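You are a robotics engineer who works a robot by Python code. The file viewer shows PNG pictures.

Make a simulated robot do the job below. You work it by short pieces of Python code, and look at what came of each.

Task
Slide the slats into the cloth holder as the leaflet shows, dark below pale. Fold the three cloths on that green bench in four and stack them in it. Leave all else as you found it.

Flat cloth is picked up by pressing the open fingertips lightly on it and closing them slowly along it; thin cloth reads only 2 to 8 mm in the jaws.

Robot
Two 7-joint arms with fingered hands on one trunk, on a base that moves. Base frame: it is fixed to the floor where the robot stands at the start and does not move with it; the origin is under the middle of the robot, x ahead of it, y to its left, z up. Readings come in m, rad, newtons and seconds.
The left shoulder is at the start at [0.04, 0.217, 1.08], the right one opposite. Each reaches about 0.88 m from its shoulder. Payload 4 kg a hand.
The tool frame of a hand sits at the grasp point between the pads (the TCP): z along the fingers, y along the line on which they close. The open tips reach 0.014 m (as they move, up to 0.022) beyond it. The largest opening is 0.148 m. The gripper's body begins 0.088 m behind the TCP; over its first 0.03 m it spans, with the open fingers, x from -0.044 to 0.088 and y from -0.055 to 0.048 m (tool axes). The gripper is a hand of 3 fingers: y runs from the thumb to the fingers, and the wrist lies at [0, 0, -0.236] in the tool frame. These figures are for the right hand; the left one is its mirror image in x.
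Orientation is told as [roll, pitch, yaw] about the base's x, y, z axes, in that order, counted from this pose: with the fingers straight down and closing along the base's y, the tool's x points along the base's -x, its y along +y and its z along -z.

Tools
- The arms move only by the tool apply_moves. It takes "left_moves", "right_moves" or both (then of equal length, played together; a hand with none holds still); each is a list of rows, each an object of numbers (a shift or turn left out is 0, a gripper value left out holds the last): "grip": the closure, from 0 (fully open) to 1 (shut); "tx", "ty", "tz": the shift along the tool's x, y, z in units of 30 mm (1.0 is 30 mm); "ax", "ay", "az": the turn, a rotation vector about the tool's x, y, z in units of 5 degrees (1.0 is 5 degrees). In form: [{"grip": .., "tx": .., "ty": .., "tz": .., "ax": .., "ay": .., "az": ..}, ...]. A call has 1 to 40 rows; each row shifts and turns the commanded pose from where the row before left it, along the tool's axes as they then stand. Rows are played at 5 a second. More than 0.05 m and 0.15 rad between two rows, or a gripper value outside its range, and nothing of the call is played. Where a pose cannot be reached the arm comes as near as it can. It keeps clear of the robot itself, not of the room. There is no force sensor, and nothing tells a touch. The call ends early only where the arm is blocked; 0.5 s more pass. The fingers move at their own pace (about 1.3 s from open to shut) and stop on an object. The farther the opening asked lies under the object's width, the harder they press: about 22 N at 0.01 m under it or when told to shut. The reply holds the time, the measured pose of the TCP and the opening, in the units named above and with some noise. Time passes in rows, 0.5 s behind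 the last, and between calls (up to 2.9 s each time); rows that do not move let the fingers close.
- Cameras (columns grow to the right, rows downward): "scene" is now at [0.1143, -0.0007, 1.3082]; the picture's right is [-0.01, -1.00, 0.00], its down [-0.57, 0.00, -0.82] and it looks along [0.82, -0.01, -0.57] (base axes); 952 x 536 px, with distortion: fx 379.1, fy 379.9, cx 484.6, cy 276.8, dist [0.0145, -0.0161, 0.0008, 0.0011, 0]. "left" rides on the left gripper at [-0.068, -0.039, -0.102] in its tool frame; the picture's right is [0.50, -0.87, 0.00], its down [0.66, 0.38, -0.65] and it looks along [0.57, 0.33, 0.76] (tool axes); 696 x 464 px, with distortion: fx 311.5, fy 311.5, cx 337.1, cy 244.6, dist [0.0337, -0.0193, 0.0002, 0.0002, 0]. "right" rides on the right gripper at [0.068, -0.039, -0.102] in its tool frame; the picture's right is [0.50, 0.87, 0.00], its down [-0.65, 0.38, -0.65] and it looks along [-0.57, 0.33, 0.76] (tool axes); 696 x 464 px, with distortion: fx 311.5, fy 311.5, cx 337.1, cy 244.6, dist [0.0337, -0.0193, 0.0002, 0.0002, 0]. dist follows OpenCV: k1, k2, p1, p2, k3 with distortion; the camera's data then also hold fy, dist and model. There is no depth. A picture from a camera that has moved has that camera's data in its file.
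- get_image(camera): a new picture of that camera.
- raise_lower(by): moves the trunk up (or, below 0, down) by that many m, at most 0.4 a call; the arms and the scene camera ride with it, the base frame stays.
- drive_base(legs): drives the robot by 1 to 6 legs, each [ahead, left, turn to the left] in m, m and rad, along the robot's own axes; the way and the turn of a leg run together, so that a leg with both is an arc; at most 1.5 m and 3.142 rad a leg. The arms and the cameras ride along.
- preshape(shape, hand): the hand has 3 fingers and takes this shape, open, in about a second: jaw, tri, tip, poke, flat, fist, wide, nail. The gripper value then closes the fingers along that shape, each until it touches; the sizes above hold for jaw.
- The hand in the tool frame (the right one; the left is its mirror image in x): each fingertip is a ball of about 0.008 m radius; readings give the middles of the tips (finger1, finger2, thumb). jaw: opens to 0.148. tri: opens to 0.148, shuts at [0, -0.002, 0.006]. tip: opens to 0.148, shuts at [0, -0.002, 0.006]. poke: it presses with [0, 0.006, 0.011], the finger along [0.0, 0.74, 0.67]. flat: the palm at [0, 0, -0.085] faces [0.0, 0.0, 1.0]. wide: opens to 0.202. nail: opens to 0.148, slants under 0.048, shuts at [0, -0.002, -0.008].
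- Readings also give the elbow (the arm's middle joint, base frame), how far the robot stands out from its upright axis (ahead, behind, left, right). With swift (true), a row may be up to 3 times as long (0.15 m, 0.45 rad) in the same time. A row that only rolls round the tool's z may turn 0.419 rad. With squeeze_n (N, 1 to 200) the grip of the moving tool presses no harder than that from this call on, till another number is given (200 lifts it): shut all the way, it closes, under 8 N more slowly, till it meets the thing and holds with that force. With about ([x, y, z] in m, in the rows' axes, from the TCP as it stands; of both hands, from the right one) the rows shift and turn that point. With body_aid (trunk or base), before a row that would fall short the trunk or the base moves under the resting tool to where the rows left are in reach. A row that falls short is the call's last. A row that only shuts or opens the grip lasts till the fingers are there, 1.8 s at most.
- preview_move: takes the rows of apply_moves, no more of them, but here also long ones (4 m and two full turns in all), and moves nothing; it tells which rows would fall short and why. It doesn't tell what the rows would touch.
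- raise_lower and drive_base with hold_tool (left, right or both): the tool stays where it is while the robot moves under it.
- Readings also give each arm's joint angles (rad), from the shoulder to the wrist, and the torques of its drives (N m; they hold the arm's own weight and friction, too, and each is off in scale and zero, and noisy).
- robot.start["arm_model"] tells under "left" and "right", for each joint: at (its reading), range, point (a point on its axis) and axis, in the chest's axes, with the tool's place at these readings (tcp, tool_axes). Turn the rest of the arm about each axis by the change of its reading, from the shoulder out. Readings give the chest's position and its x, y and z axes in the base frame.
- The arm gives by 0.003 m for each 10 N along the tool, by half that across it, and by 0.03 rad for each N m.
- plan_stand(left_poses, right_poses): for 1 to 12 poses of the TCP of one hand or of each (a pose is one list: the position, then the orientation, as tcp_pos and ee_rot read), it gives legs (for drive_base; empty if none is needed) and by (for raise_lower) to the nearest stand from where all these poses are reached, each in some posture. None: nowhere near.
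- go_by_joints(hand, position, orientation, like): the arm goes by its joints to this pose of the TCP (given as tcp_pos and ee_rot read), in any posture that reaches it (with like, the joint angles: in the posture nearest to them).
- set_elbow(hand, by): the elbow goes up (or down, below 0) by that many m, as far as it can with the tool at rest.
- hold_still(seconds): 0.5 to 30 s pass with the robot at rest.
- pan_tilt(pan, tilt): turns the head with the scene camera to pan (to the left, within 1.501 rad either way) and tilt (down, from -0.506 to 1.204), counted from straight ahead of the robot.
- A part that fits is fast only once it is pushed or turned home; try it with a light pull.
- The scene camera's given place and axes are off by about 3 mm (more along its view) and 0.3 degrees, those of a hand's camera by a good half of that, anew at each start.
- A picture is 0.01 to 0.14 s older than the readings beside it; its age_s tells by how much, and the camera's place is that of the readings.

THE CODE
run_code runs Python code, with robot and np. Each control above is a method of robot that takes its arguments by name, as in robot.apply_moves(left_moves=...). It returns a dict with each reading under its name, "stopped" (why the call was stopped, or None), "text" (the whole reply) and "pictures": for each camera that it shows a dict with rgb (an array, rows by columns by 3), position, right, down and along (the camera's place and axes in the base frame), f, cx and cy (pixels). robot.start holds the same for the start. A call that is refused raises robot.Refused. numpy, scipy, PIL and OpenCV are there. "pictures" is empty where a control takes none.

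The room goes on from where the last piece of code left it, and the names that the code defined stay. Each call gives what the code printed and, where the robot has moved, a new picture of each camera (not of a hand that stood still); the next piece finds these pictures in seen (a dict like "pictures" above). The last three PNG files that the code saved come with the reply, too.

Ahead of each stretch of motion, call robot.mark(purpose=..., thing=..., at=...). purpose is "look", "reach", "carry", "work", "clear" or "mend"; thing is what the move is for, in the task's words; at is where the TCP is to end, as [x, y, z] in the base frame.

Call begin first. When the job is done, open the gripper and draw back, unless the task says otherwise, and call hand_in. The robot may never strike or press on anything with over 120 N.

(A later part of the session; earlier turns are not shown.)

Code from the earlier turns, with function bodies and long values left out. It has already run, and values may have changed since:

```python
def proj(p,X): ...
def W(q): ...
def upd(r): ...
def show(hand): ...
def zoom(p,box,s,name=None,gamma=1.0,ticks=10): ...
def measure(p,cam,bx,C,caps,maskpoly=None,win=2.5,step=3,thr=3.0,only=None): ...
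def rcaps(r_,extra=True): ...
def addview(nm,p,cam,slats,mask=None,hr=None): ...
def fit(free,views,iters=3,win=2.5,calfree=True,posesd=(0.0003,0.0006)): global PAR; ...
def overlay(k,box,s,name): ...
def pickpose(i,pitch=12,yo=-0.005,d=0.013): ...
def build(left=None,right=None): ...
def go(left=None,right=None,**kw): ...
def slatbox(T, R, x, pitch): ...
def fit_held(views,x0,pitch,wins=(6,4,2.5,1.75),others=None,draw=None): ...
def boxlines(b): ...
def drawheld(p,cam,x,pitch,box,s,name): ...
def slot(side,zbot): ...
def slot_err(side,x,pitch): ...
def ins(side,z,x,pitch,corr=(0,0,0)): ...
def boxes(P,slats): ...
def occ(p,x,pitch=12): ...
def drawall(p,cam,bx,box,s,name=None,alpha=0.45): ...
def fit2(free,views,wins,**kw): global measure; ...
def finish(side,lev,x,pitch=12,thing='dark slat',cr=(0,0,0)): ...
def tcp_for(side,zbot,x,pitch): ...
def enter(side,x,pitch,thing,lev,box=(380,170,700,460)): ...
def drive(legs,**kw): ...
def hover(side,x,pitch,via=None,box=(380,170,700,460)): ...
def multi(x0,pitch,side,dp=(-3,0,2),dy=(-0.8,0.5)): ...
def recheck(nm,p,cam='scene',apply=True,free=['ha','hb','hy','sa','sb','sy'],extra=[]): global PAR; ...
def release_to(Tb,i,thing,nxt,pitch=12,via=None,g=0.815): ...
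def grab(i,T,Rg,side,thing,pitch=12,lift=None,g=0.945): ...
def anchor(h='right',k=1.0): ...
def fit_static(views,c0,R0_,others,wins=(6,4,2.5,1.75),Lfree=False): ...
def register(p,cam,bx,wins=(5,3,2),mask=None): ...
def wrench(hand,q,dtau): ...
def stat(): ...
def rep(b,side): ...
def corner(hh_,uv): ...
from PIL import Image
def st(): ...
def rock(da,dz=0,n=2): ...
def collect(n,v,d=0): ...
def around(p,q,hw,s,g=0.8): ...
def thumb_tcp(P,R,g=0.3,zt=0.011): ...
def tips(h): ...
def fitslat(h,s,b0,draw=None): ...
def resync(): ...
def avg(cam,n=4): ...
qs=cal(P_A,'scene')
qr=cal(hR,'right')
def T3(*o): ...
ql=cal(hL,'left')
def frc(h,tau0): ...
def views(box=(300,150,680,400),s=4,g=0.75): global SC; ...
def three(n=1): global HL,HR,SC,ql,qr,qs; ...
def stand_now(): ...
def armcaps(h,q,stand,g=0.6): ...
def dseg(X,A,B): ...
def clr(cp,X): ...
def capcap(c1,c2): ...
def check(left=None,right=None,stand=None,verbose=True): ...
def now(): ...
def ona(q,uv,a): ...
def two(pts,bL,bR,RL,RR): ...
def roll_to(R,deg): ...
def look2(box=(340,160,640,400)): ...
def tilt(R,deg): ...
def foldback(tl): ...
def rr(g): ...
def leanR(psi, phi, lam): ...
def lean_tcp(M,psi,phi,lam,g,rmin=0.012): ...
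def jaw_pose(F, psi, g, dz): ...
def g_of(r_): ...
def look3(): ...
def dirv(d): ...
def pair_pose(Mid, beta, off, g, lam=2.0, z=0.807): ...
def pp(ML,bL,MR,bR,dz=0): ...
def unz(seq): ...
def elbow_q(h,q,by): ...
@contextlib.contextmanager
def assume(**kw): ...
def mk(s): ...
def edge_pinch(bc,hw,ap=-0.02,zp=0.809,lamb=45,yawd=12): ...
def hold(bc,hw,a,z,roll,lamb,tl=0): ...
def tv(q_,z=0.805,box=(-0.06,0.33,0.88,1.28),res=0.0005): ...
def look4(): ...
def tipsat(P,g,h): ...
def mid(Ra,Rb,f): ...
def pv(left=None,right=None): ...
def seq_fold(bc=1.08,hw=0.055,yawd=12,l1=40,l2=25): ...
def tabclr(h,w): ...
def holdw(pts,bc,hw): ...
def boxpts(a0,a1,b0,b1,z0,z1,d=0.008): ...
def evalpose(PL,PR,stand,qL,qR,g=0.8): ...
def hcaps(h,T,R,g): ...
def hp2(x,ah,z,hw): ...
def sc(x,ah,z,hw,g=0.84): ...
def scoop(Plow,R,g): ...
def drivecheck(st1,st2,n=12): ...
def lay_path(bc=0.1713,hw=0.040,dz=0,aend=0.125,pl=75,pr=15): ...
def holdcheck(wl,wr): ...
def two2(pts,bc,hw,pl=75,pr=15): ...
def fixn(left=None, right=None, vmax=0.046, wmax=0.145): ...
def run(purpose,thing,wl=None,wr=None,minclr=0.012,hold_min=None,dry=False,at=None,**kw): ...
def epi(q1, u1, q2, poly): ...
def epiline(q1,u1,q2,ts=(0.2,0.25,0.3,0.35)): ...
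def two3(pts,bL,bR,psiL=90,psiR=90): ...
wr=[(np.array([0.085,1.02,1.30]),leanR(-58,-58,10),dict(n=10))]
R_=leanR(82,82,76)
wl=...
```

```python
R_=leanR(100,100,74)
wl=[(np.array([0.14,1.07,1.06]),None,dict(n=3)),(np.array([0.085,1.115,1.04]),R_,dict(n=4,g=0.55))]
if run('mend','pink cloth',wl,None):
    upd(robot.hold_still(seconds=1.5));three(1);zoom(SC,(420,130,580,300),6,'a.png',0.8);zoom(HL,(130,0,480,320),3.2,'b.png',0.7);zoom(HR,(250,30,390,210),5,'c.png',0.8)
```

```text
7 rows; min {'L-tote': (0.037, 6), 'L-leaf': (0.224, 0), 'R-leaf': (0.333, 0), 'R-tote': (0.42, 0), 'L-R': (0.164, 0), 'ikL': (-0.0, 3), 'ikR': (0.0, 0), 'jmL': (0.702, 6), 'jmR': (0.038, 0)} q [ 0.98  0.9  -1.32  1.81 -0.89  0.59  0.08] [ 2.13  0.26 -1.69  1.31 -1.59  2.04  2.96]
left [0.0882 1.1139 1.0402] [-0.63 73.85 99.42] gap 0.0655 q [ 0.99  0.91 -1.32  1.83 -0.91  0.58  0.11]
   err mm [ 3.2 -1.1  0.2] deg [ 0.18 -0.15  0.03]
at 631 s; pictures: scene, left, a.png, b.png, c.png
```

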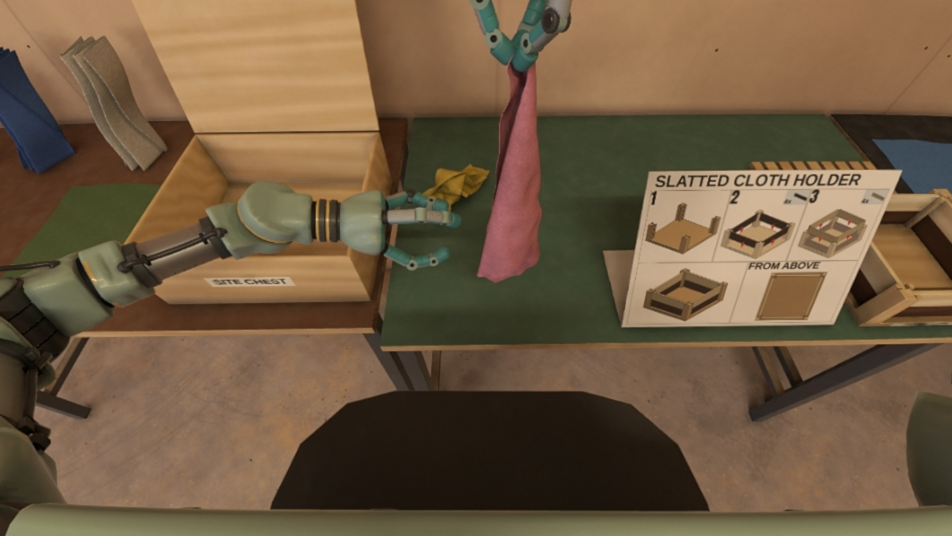

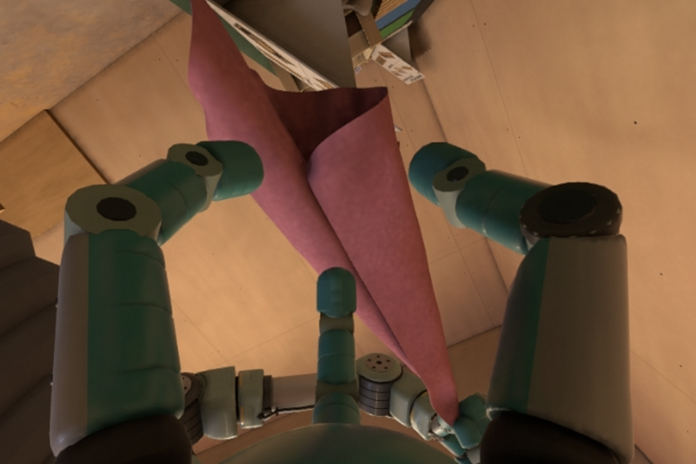

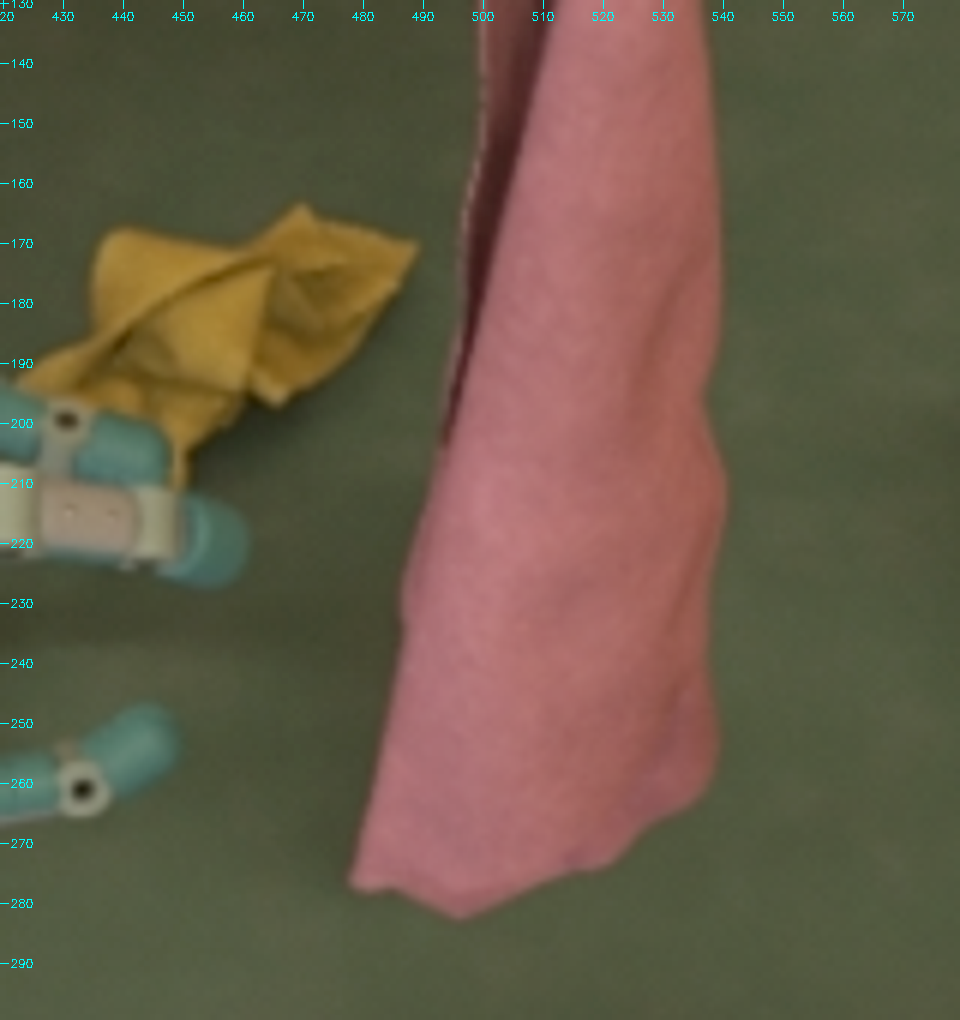

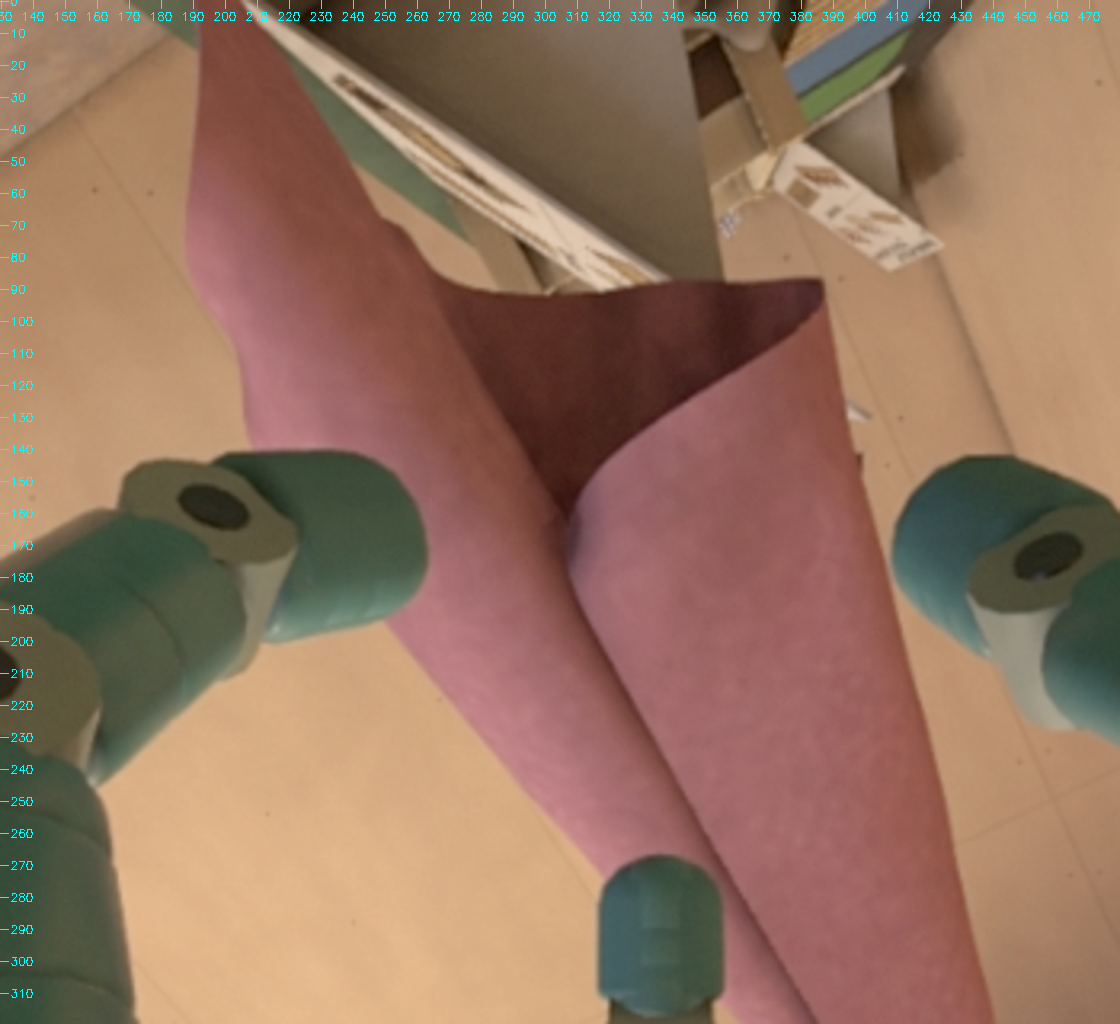

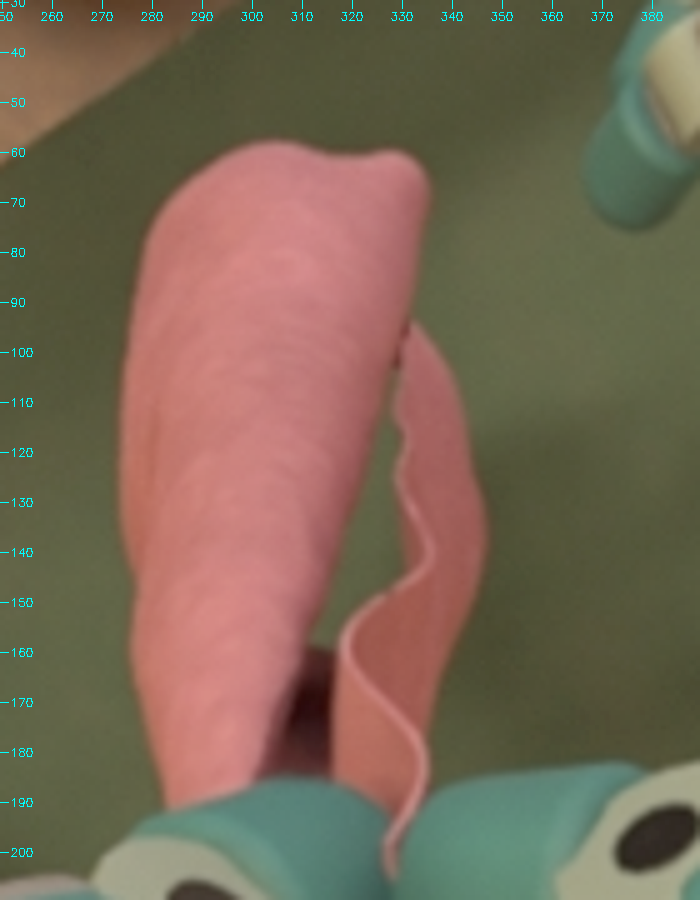

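```python
wr=[(np.array([0.10,1.0,1.32]),leanR(62,0,5),dict(n=15))]
if run('mend','pink cloth',None,wr):
    upd(robot.hold_still(seconds=1.5));three(1);zoom(SC,(420,130,580,300),6,'a.png',0.8);zoom(HL,(130,0,480,320),3.2,'b.png',0.7);zoom(HR,(250,30,390,210),5,'c.png',0.8)
```

```text
15 rows; min {'L-tote': (0.042, 0), 'L-leaf': (0.319, 0), 'R-leaf': (0.323, 11), 'R-tote': (0.418, 0), 'L-R': (0.197, 0), 'ikL': (0.0, 0), 'ikR': (-0.0, 12), 'jmL': (0.687, 0), 'jmR': (0.221, 0)} q [ 0.99  0.91 -1.32  1.83 -0.91  0.58  0.11] [ 2.22  0.16 -1.87  1.11 -1.63  2.2   0.62]
right [0.1003 0.9996 1.3202] [ 4.59  2.44 61.87] gap 0.0067 q [ 2.23  0.17 -1.87  1.13 -1.62  2.2   0.63]
   err mm [ 0.3 -0.4  0.2] deg [-0.    0.19 -0.23]
at 640 s; pictures: scene, right, a.png, b.png, c.png
```

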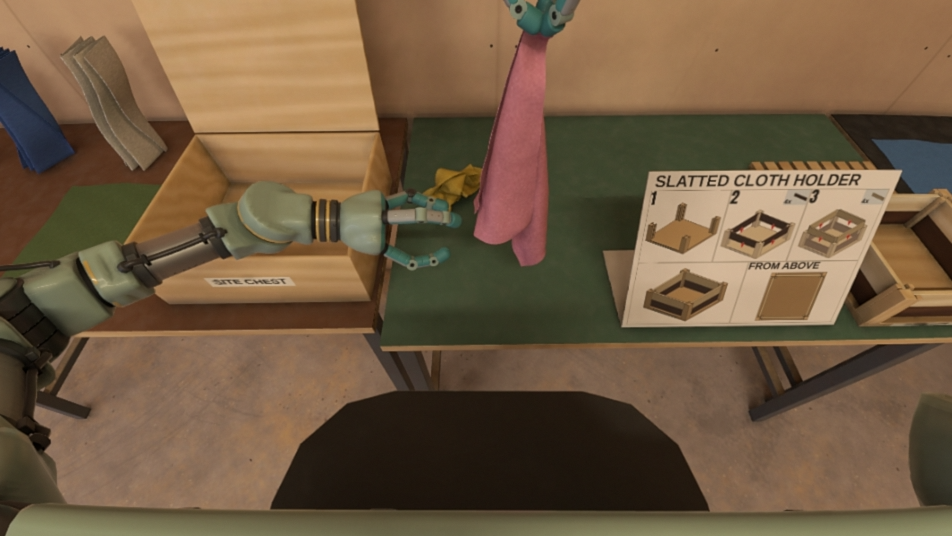

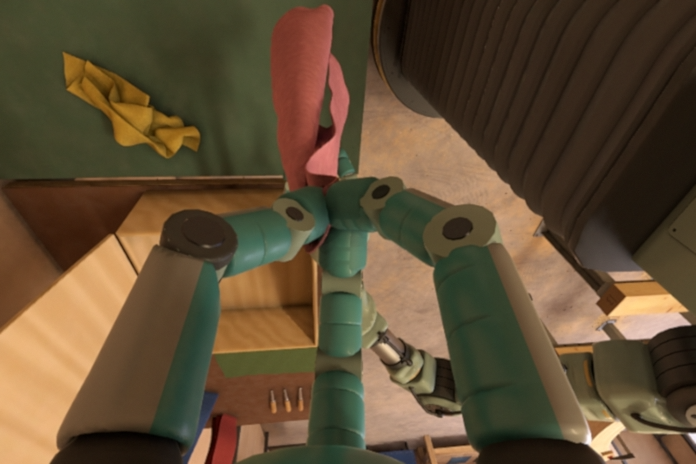

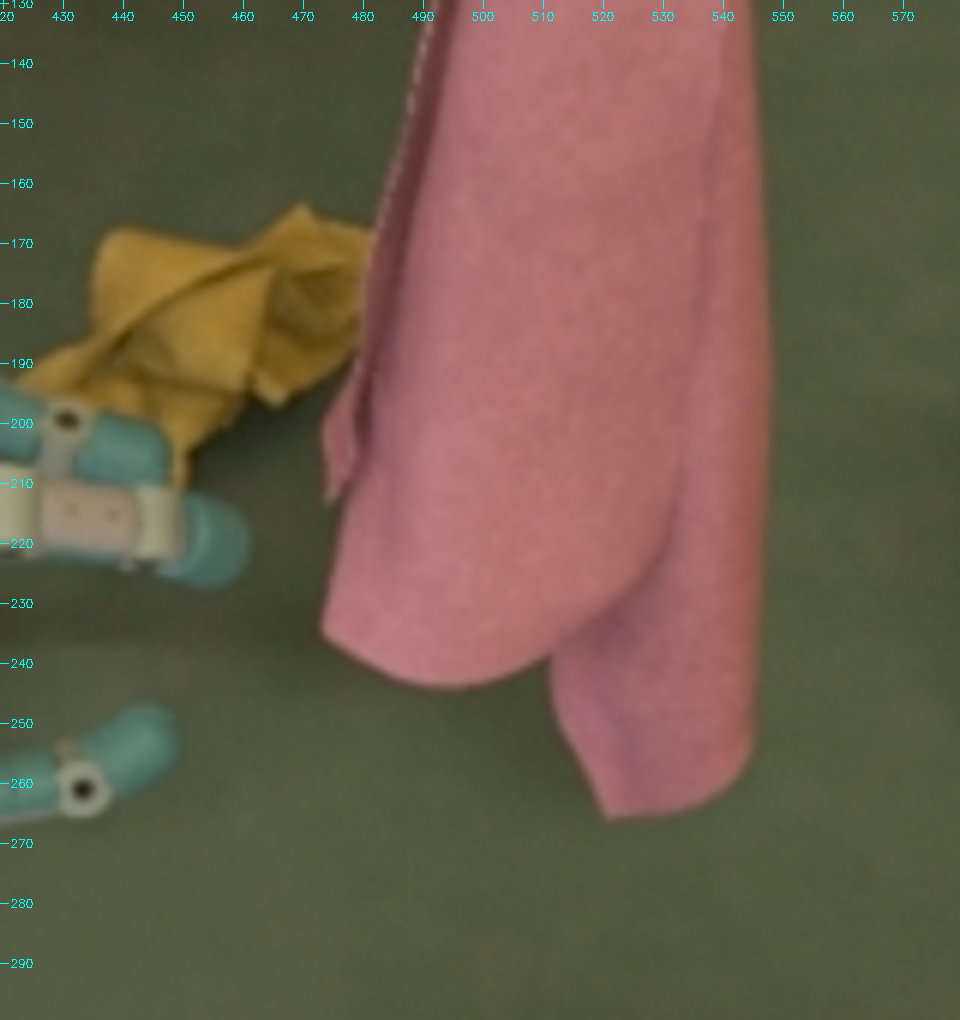

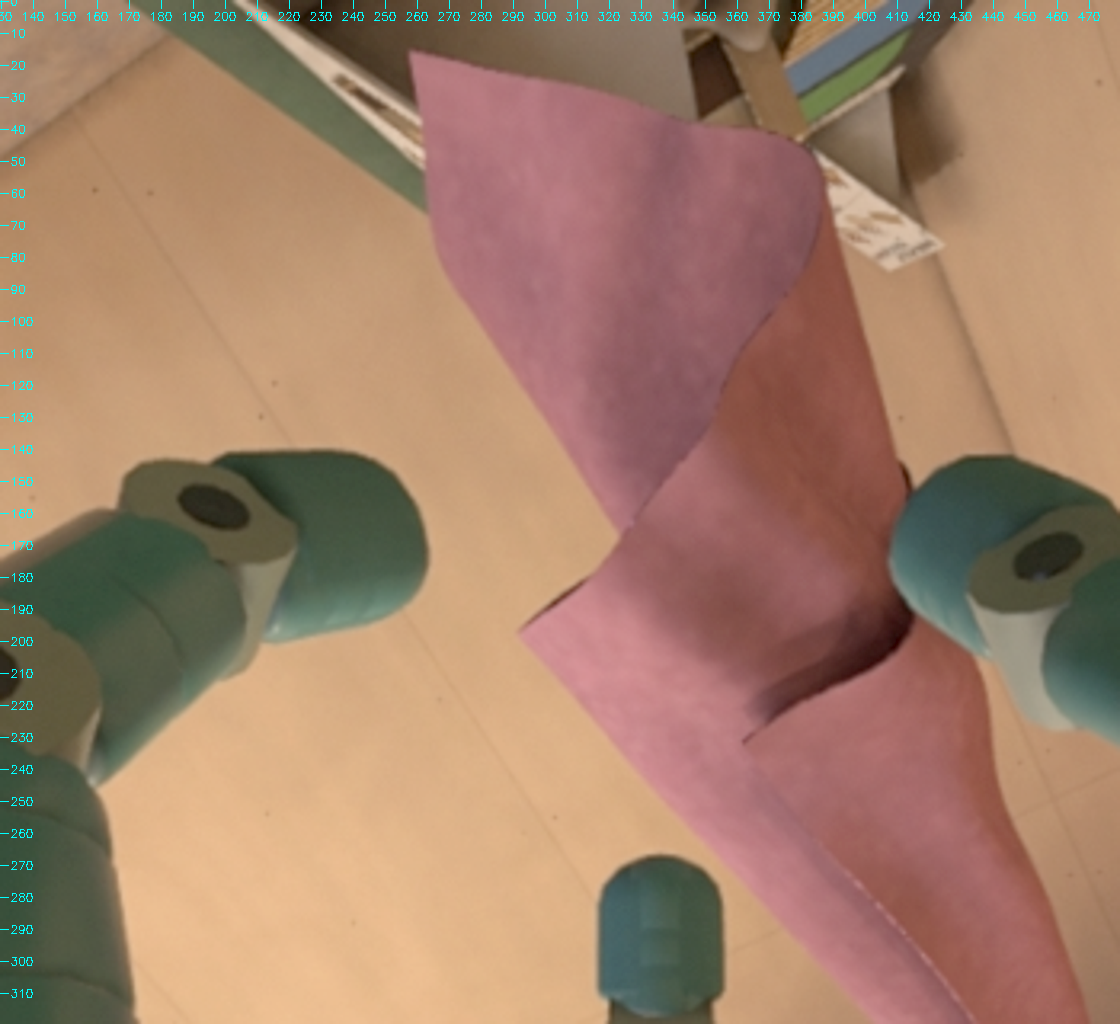

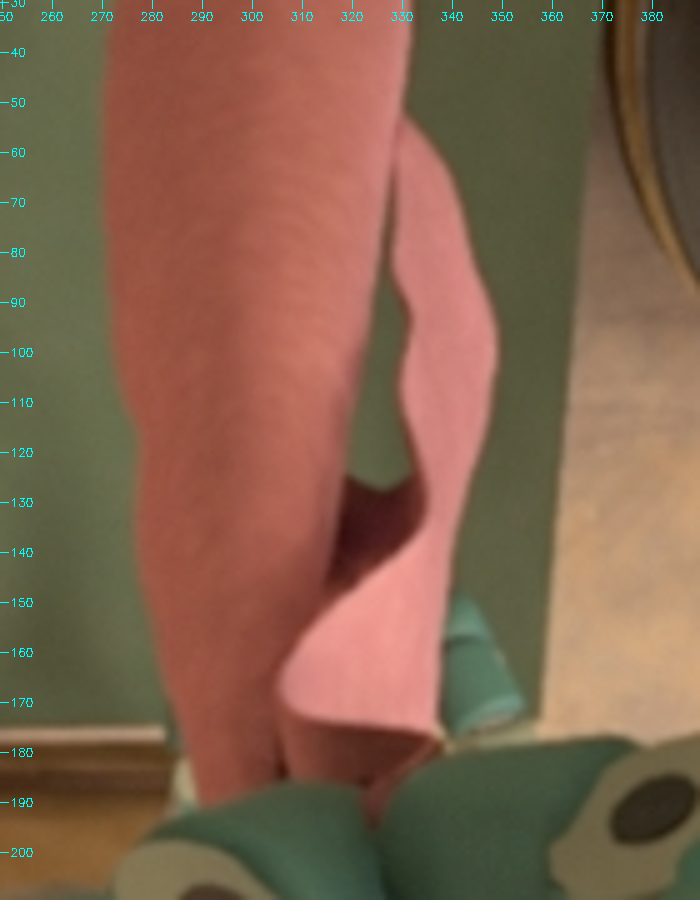

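```python
print(T3((qs,(473.5,235)),(ql,(292,197))),T3((qs,(474.5,213)),(ql,(362,232))),T3((qs,(521,266)),(ql,(258,15))))
near=[(473.5,235),(482,240.5),(492,244),(503,242),(512,238)]
for u in[(302,188),(312,181)]: print(epi(ql,u,qs,near))
epiline(ql,(345,143),qs,(0.16,0.18,0.2,0.22));epiline(ql,(410,200),qs,(0.13,0.15,0.17))
```

```text
(array([0.071 , 1.0675, 1.0311]), [array([-0.2,  3.3]), array([9.2, 1.5])]) (array([0.091 , 1.0649, 1.0657]), [array([-0., -0.]), array([-0., -0.])]) (array([0.0933, 0.9843, 0.9251]), [array([ 0., -0.]), array([-0., -0.])])
(array([0.0647, 1.016 , 1.0332]), np.float64(0.1))
(array([0.0808, 1.0661, 1.0259]), np.float64(0.1))
   (345, 143) 0.16 [0.106 1.076 1.017] [468.2 227.4]
   (345, 143) 0.18 [0.106 1.056 1.018] [480.4 226.7]
   (345, 143) 0.2 [0.106 1.037 1.02 ] [492.8 226. ]
   (345, 143) 0.22 [0.106 1.017 1.021] [505.2 225.2]
   (410, 200) 0.13 [0.118 1.113 1.046] [444.2 209.4]
   (410, 200) 0.15 [0.12  1.094 1.052] [455.9 205.5]
   (410, 200) 0.17 [0.122 1.076 1.058] [467.9 201.6]
at 640 s; pictures: none, as the robot has not moved
```

```python
epiline(ql,(292,197),qs,(0.15,0.17,0.19,0.2,0.21,0.23))
epiline(qs,(473.5,235),ql,(0.56,0.58,0.6,0.61,0.62,0.64))
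```

```text
(292, 197) 0.15 [0.072 1.091 1.025] [458.2 240.4]
   (292, 197) 0.17 [0.068 1.072 1.027] [470.5 241.4]
   (292, 197) 0.19 [0.064 1.053 1.03 ] [483.1 242.4]
   (292, 197) 0.2 [0.061 1.043 1.031] [489.4 242.9]
   (292, 197) 0.21 [0.059 1.033 1.033] [495.8 243.5]
   (292, 197) 0.23 [0.055 1.014 1.036] [508.7 244.5]
   (473.5, 235) 0.56 [0.058 1.066 1.055] [303.1 243.3]
   (473.5, 235) 0.58 [0.071 1.067 1.039] [308.5 211. ]
   (473.5, 235) 0.6 [0.084 1.067 1.024] [314.4 175.7]
   (473.5, 235) 0.61 [0.09  1.068 1.016] [317.5 156.7]
   (473.5, 235) 0.62 [0.096 1.068 1.009] [320.9 136.7]
   (473.5, 235) 0.64 [0.109 1.068 0.993] [328.   93.5]
at 640 s; pictures: none, as the robot has not moved
```

```python
R_=leanR(92,92,76);C_=np.array([0.082,1.049,1.037]);T_=C_-0.006*R_[:,2]+[-0.002,0,0]
wl=[(T_-0.03*R_[:,2],R_,dict(n=2,g=0.6)),(T_,R_,dict(n=3)),(None,None,dict(n=5,g=1)),(None,None,dict(n=2))]
if run('mend','pink cloth',wl,None):
    zoom(SC,(420,130,580,300),6,'a.png',0.8)
```

```text
12 rows; min {'L-tote': (0.05, 0), 'L-leaf': (0.258, 4), 'R-leaf': (0.329, 0), 'R-tote': (0.448, 0), 'L-R': (0.214, 4), 'ikL': (-0.0, 2), 'ikR': (0.0, 0), 'jmL': (0.753, 0), 'jmR': (0.569, 0)} q [ 0.99  0.74 -1.32  1.7  -0.91  0.7   0.01] [ 2.23  0.17 -1.87  1.13 -1.62  2.2   0.63]
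left [0.0809 1.055  1.0384] [-1.03 76.28 91.04] gap 0.0157 q [ 0.99  0.75 -1.32  1.73 -0.92  0.69  0.02]
   err mm [ 1.1  0.1 -0. ] deg [-0.27 -0.25  0.04]
at 643 s; pictures: scene, left, a.png
```

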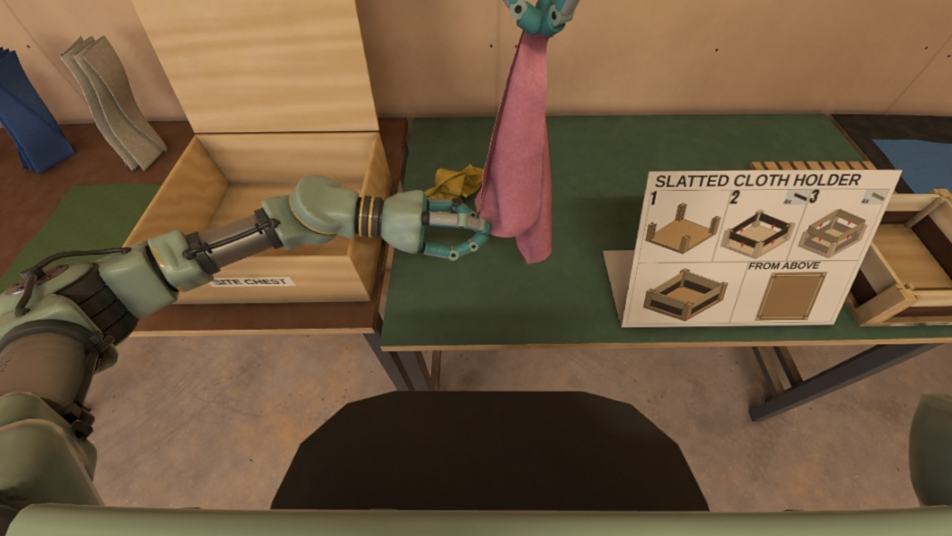

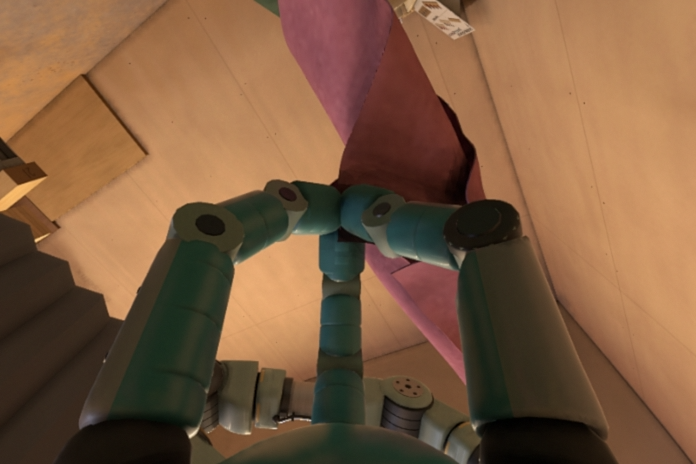

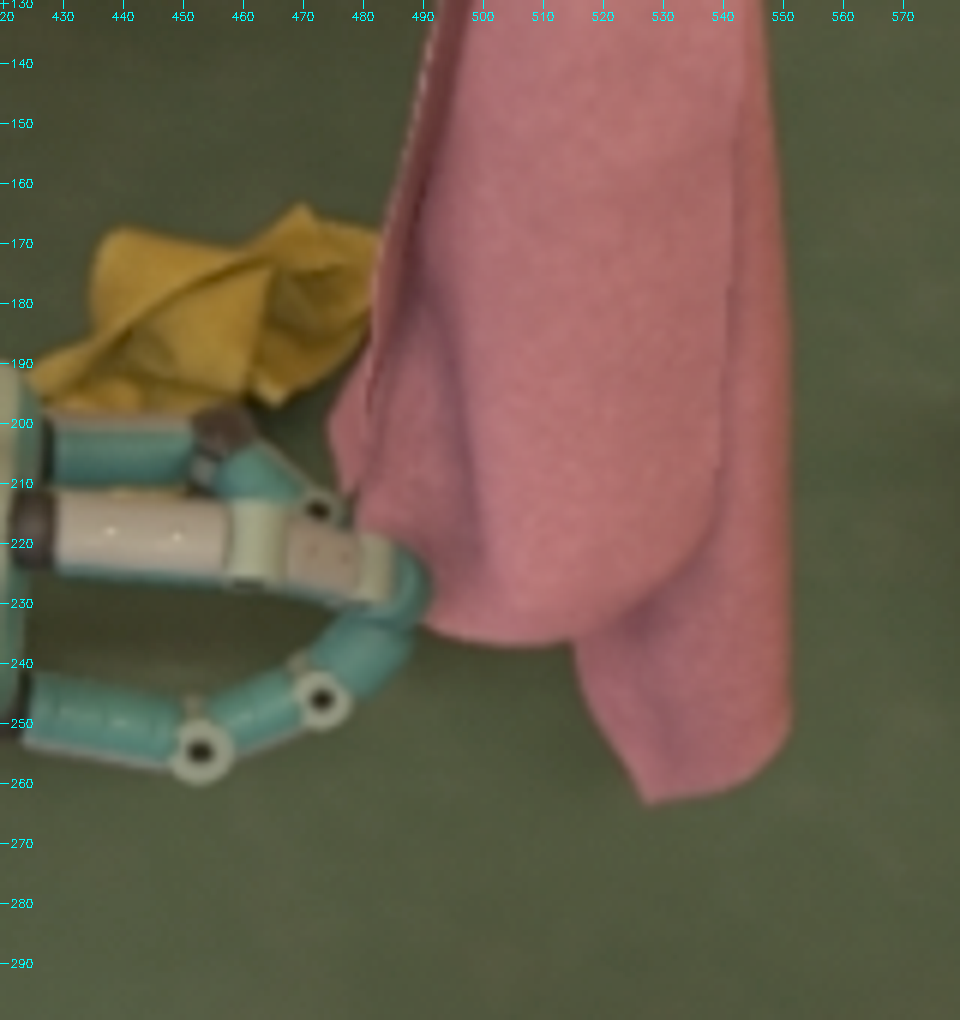

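```python
wl=[(np.array([0.06,1.15,1.11]),leanR(91,91,48),dict(n=4)),(np.array([0.02,1.178,1.20]),leanR(90,90,15),dict(n=5))]
wr=[(np.array([0.06,0.95,1.28]),leanR(78,270,4),dict(n=4)),(np.array([0.02,0.903,1.20]),leanR(90,270,10),dict(n=5))]
if run('mend','pink cloth',wl,wr):
    upd(robot.hold_still(seconds=1.0));three(1);zoom(SC,(350,120,650,350),4,'a.png',0.8)
```

```text
9 rows; min {'L-tote': (0.083, 0), 'L-leaf': (0.289, 0), 'R-leaf': (0.221, 8), 'R-tote': (0.441, 7), 'L-R': (0.166, 6), 'ikL': (-0.0, 2), 'ikR': (-0.0, 0), 'jmL': (0.515, 6), 'jmR': (0.543, 8)} q [ 2.12  0.73 -1.84  1.99 -1.5   1.51  0.74] [ 2.03  0.73 -1.7   1.97 -1.66  1.73  0.68]
left [0.0194 1.1766 1.2005] [-0.08 15.18 90.31] gap 0.0146 q [ 2.13  0.74 -1.83  2.01 -1.5   1.51  0.76]
   err mm [-0.6 -1.4  0.5] deg [-0.18 -0.08  0.33]
right [0.0196 0.9018 1.1996] [ 0.14 -9.96 90.04] gap 0.0065 q [ 2.03  0.73 -1.69  1.98 -1.66  1.74  0.69]
   err mm [-0.4 -1.2 -0.4] deg [-0.04  0.14  0.07]
at 649 s; pictures: scene, right, left, a.png
```

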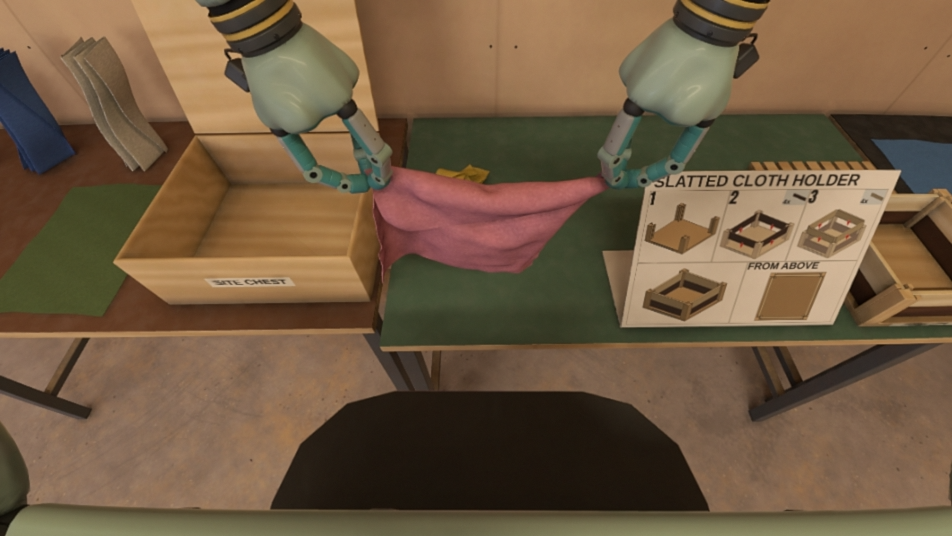

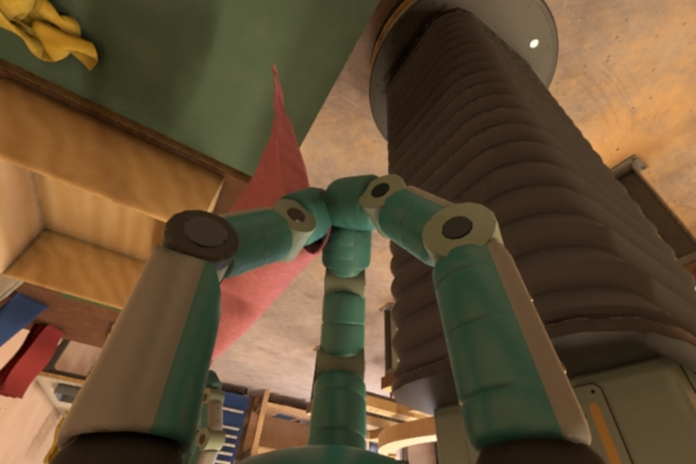

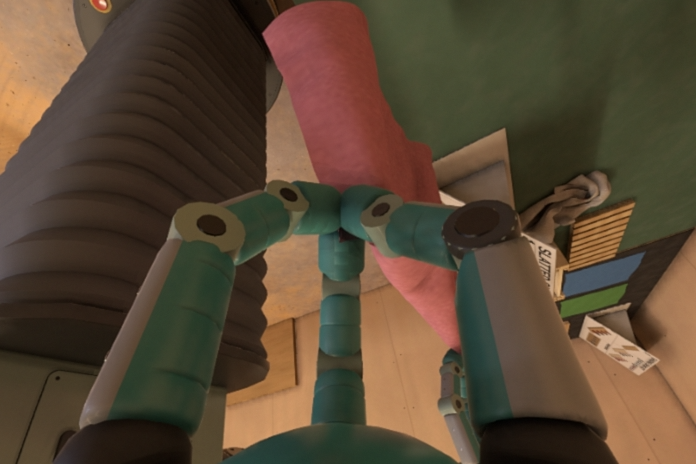

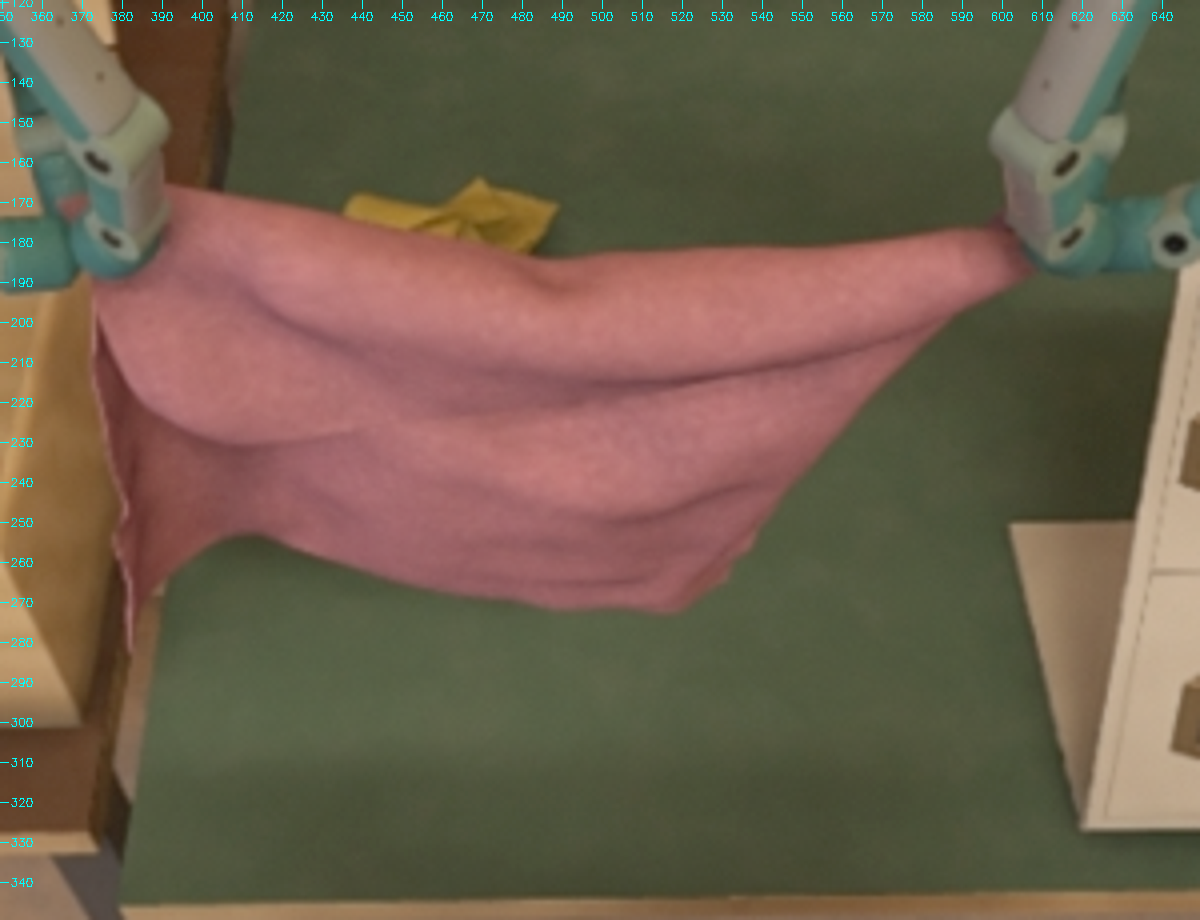

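```python
cD,e=T3((qs,(382,283)),(ql,(263,35)));cC,e2=T3((qs,(518,272)),(qr,(275,65)));print(cD,e,cC,e2)
PLp=tips('left').mean(0);PRp=tips('right').mean(0)
print(np.linalg.norm(cD-PLp),np.linalg.norm(cC-PRp),np.linalg.norm(cC-cD),np.linalg.norm(PLp-PRp))
```

```text
[-0.0043  1.1968  1.0251] [array([ 0.5, -0.3]), array([-1.2, -0.6])] [0.0804 0.9863 0.921 ] [array([1.4, 1.4]), array([-3. ,  1.4])]
0.17708874635714425 0.29486861191545827 0.2496420437346242 0.27855114711496676
at 649 s; pictures: none, as the robot has not moved
```

```python
def wp(a,b,z,psi,phi,l,tl,**o): return (np.array([a,b,z]),tilt(leanR(psi,phi,l),tl),o)
wl=[wp(-0.09,1.165,1.04,90,90,8,-16,n=5),wp(-0.09,1.16,0.90,85,90,4,-14,n=4),wp(-0.01,1.16,0.87,80,90,2,-5,n=4),wp(0.07,1.16,0.845,72,90,2,0,n=5),wp(0.128,1.16,0.836,70,90,2,0,n=4)]
wr=[wp(-0.095,0.90,1.13,90,270,8,-16,n=5),wp(-0.095,0.90,1.0,85,270,4,-14,n=4),wp(0.01,0.90,0.945,80,270,2,-5,n=4),wp(0.15,0.90,0.875,72,270,2,0,n=5),wp(0.232,0.90,0.845,70,270,2,0,n=4)]
if run('mend','pink cloth',wl,wr):
    Image.fromarray(tv(qs,box=(-0.08,0.33,0.82,1.28))).save('a.png')
```

```text
22 rows; min {'L-tote': (0.038, 15), 'L-leaf': (0.323, 21), 'R-leaf': (0.007, 16), 'R-tote': (0.322, 21), 'L-R': (0.148, 13), 'ikL': (-0.0, 4), 'ikR': (-0.0, 20), 'jmL': (0.274, 4), 'jmR': (0.233, 7)} q [ 1.47  0.3  -2.17  1.34 -1.78  1.06  0.41] [ 1.31  0.14 -1.87  0.58 -1.79  1.37  0.39]
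NOT RUN
at 649 s; pictures: scene
```

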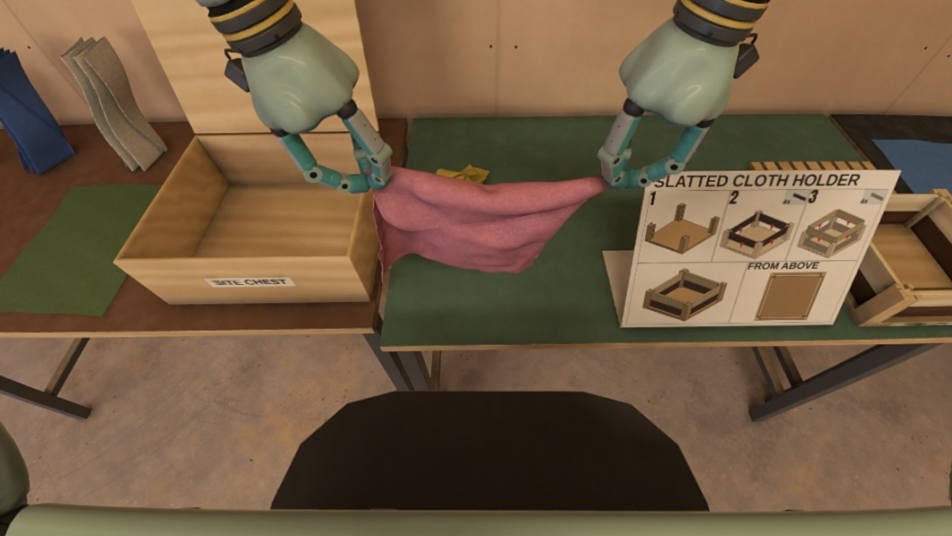

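```python
wl=[wp(-0.09,1.175,1.04,90,90,8,-16,n=5),wp(-0.09,1.174,0.90,85,90,4,-14,n=4),wp(-0.01,1.174,0.87,75,90,1,-5,n=4),wp(0.07,1.174,0.845,65,90,0,0,n=5),wp(0.128,1.174,0.836,62,90,0,0,n=4)]
wr=[wp(-0.095,0.912,1.13,90,270,8,-16,n=5),wp(-0.095,0.914,1.0,90,270,3,-14,n=4),wp(0.01,0.914,0.945,90,270,0,-5,n=4),wp(0.15,0.914,0.875,90,270,0,0,n=5),wp(0.232,0.914,0.845,85,270,0,0,n=4)]
if run('mend','pink cloth',wl,wr):
    Image.fromarray(tv(qs,box=(-0.08,0.33,0.82,1.28))).save('a.png')
```

```text
22 rows; min {'L-tote': (0.032, 14), 'L-leaf': (0.329, 21), 'R-leaf': (0.035, 15), 'R-tote': (0.31, 21), 'L-R': (0.141, 15), 'ikL': (-0.0, 4), 'ikR': (-0.0, 20), 'jmL': (0.267, 4), 'jmR': (0.243, 6)} q [ 1.49  0.31 -2.2   1.35 -1.79  1.07  0.27] [ 1.31  0.09 -1.91  0.54 -1.78  1.38  0.15]
left [0.1297 1.1749 0.8374] [-0.13  0.01 62.18] gap 0.0145 q [ 1.5   0.33 -2.19  1.39 -1.82  1.07  0.31]
   err mm [1.7 0.9 1.4] deg [-0.07 -0.1   0.18]
right [0.2344 0.9143 0.8435] [ 0.37 -0.13 85.19] gap 0.0066 q [ 1.33  0.1  -1.91  0.57 -1.78  1.38  0.16]
   err mm [ 2.4  0.3 -1.5] deg [0.16 0.36 0.19]
at 660 s; pictures: scene, right, left, a.png
```

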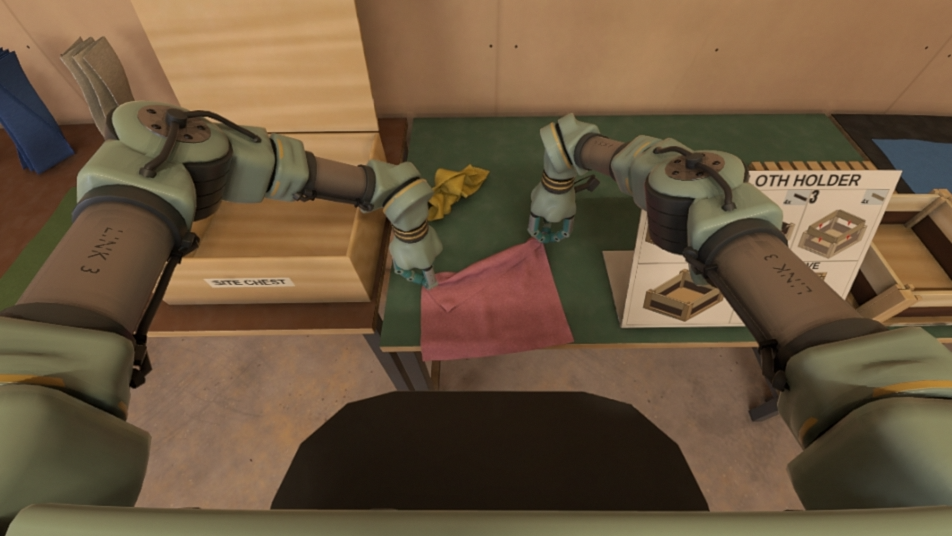

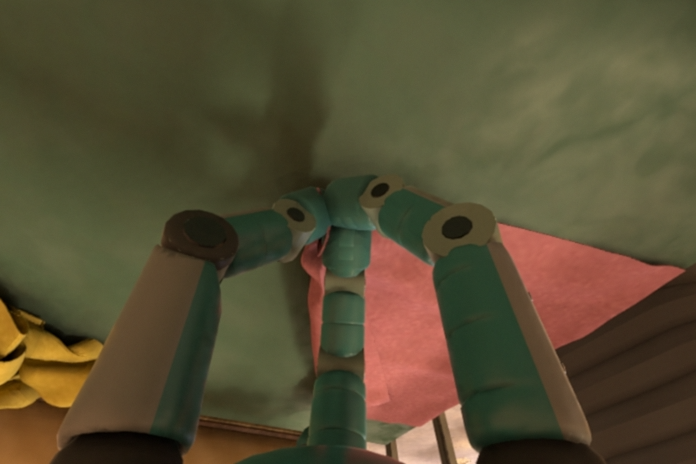

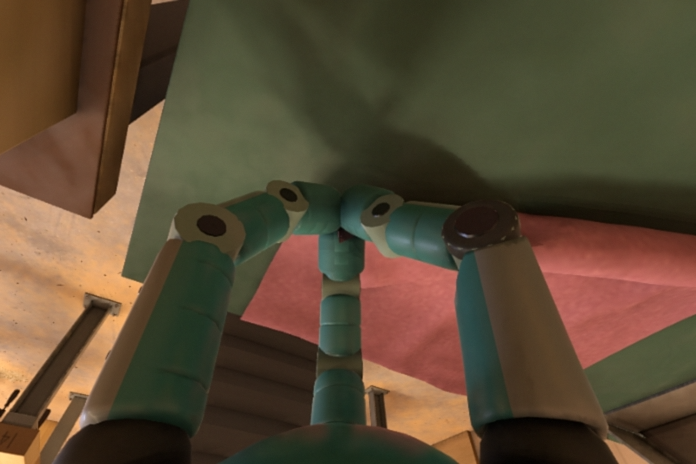

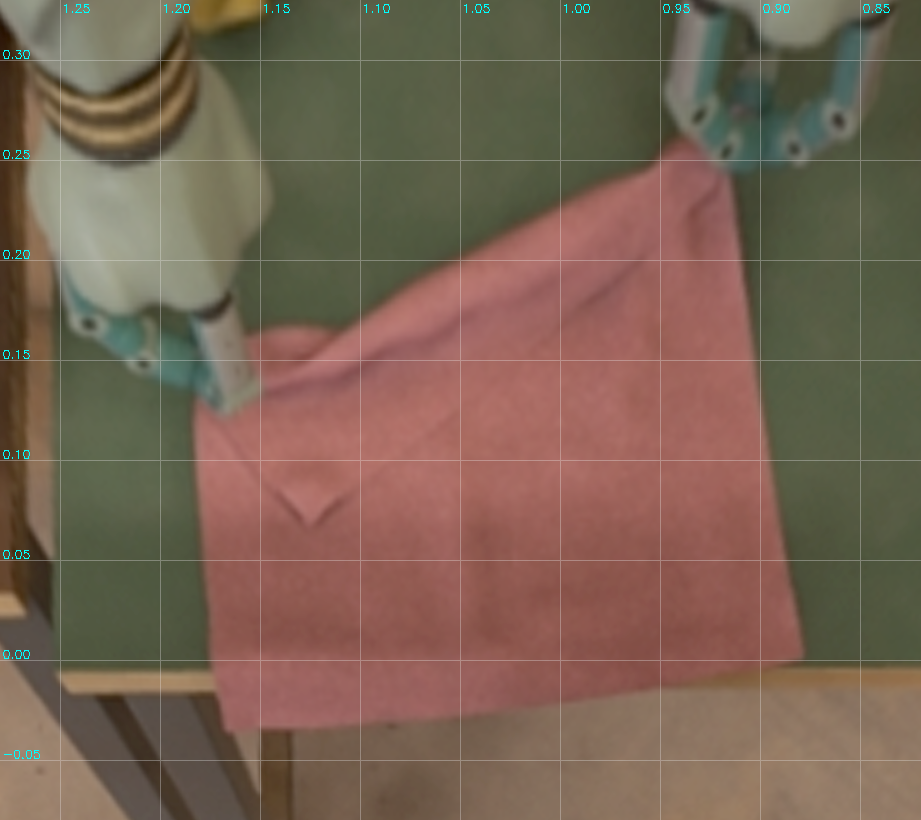

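```python
three(3)
from PIL import Image
Image.fromarray(SC['rgb'].astype(np.uint8) if isinstance(SC,dict) else SC.astype(np.uint8)).resize((1428,804)).save('a.png')
Image.fromarray(tv(qs,box=(-0.12,0.6,0.7,1.3),res=0.0007)).save('b.png')
Image.fromarray(np.hstack([HL['rgb'],HR['rgb']]).astype(np.uint8)).save('c.png')
for h in('left','right'): show(h)
print(stand_now())
```

```text
left [0.1297 1.1749 0.8374] [-0.13  0.01 62.18] gap 0.0145 q [ 1.5   0.33 -2.19  1.39 -1.82  1.07  0.31]
right [0.2344 0.9143 0.8435] [ 0.37 -0.13 85.19] gap 0.0066 q [ 1.33  0.1  -1.91  0.57 -1.78  1.38  0.16]
(np.float64(-0.39655276267447637), np.float64(1.050317589010728), np.float64(1.2849), np.float64(-0.4156592454229256))
at 668 s; pictures: a.png, b.png, c.png
```

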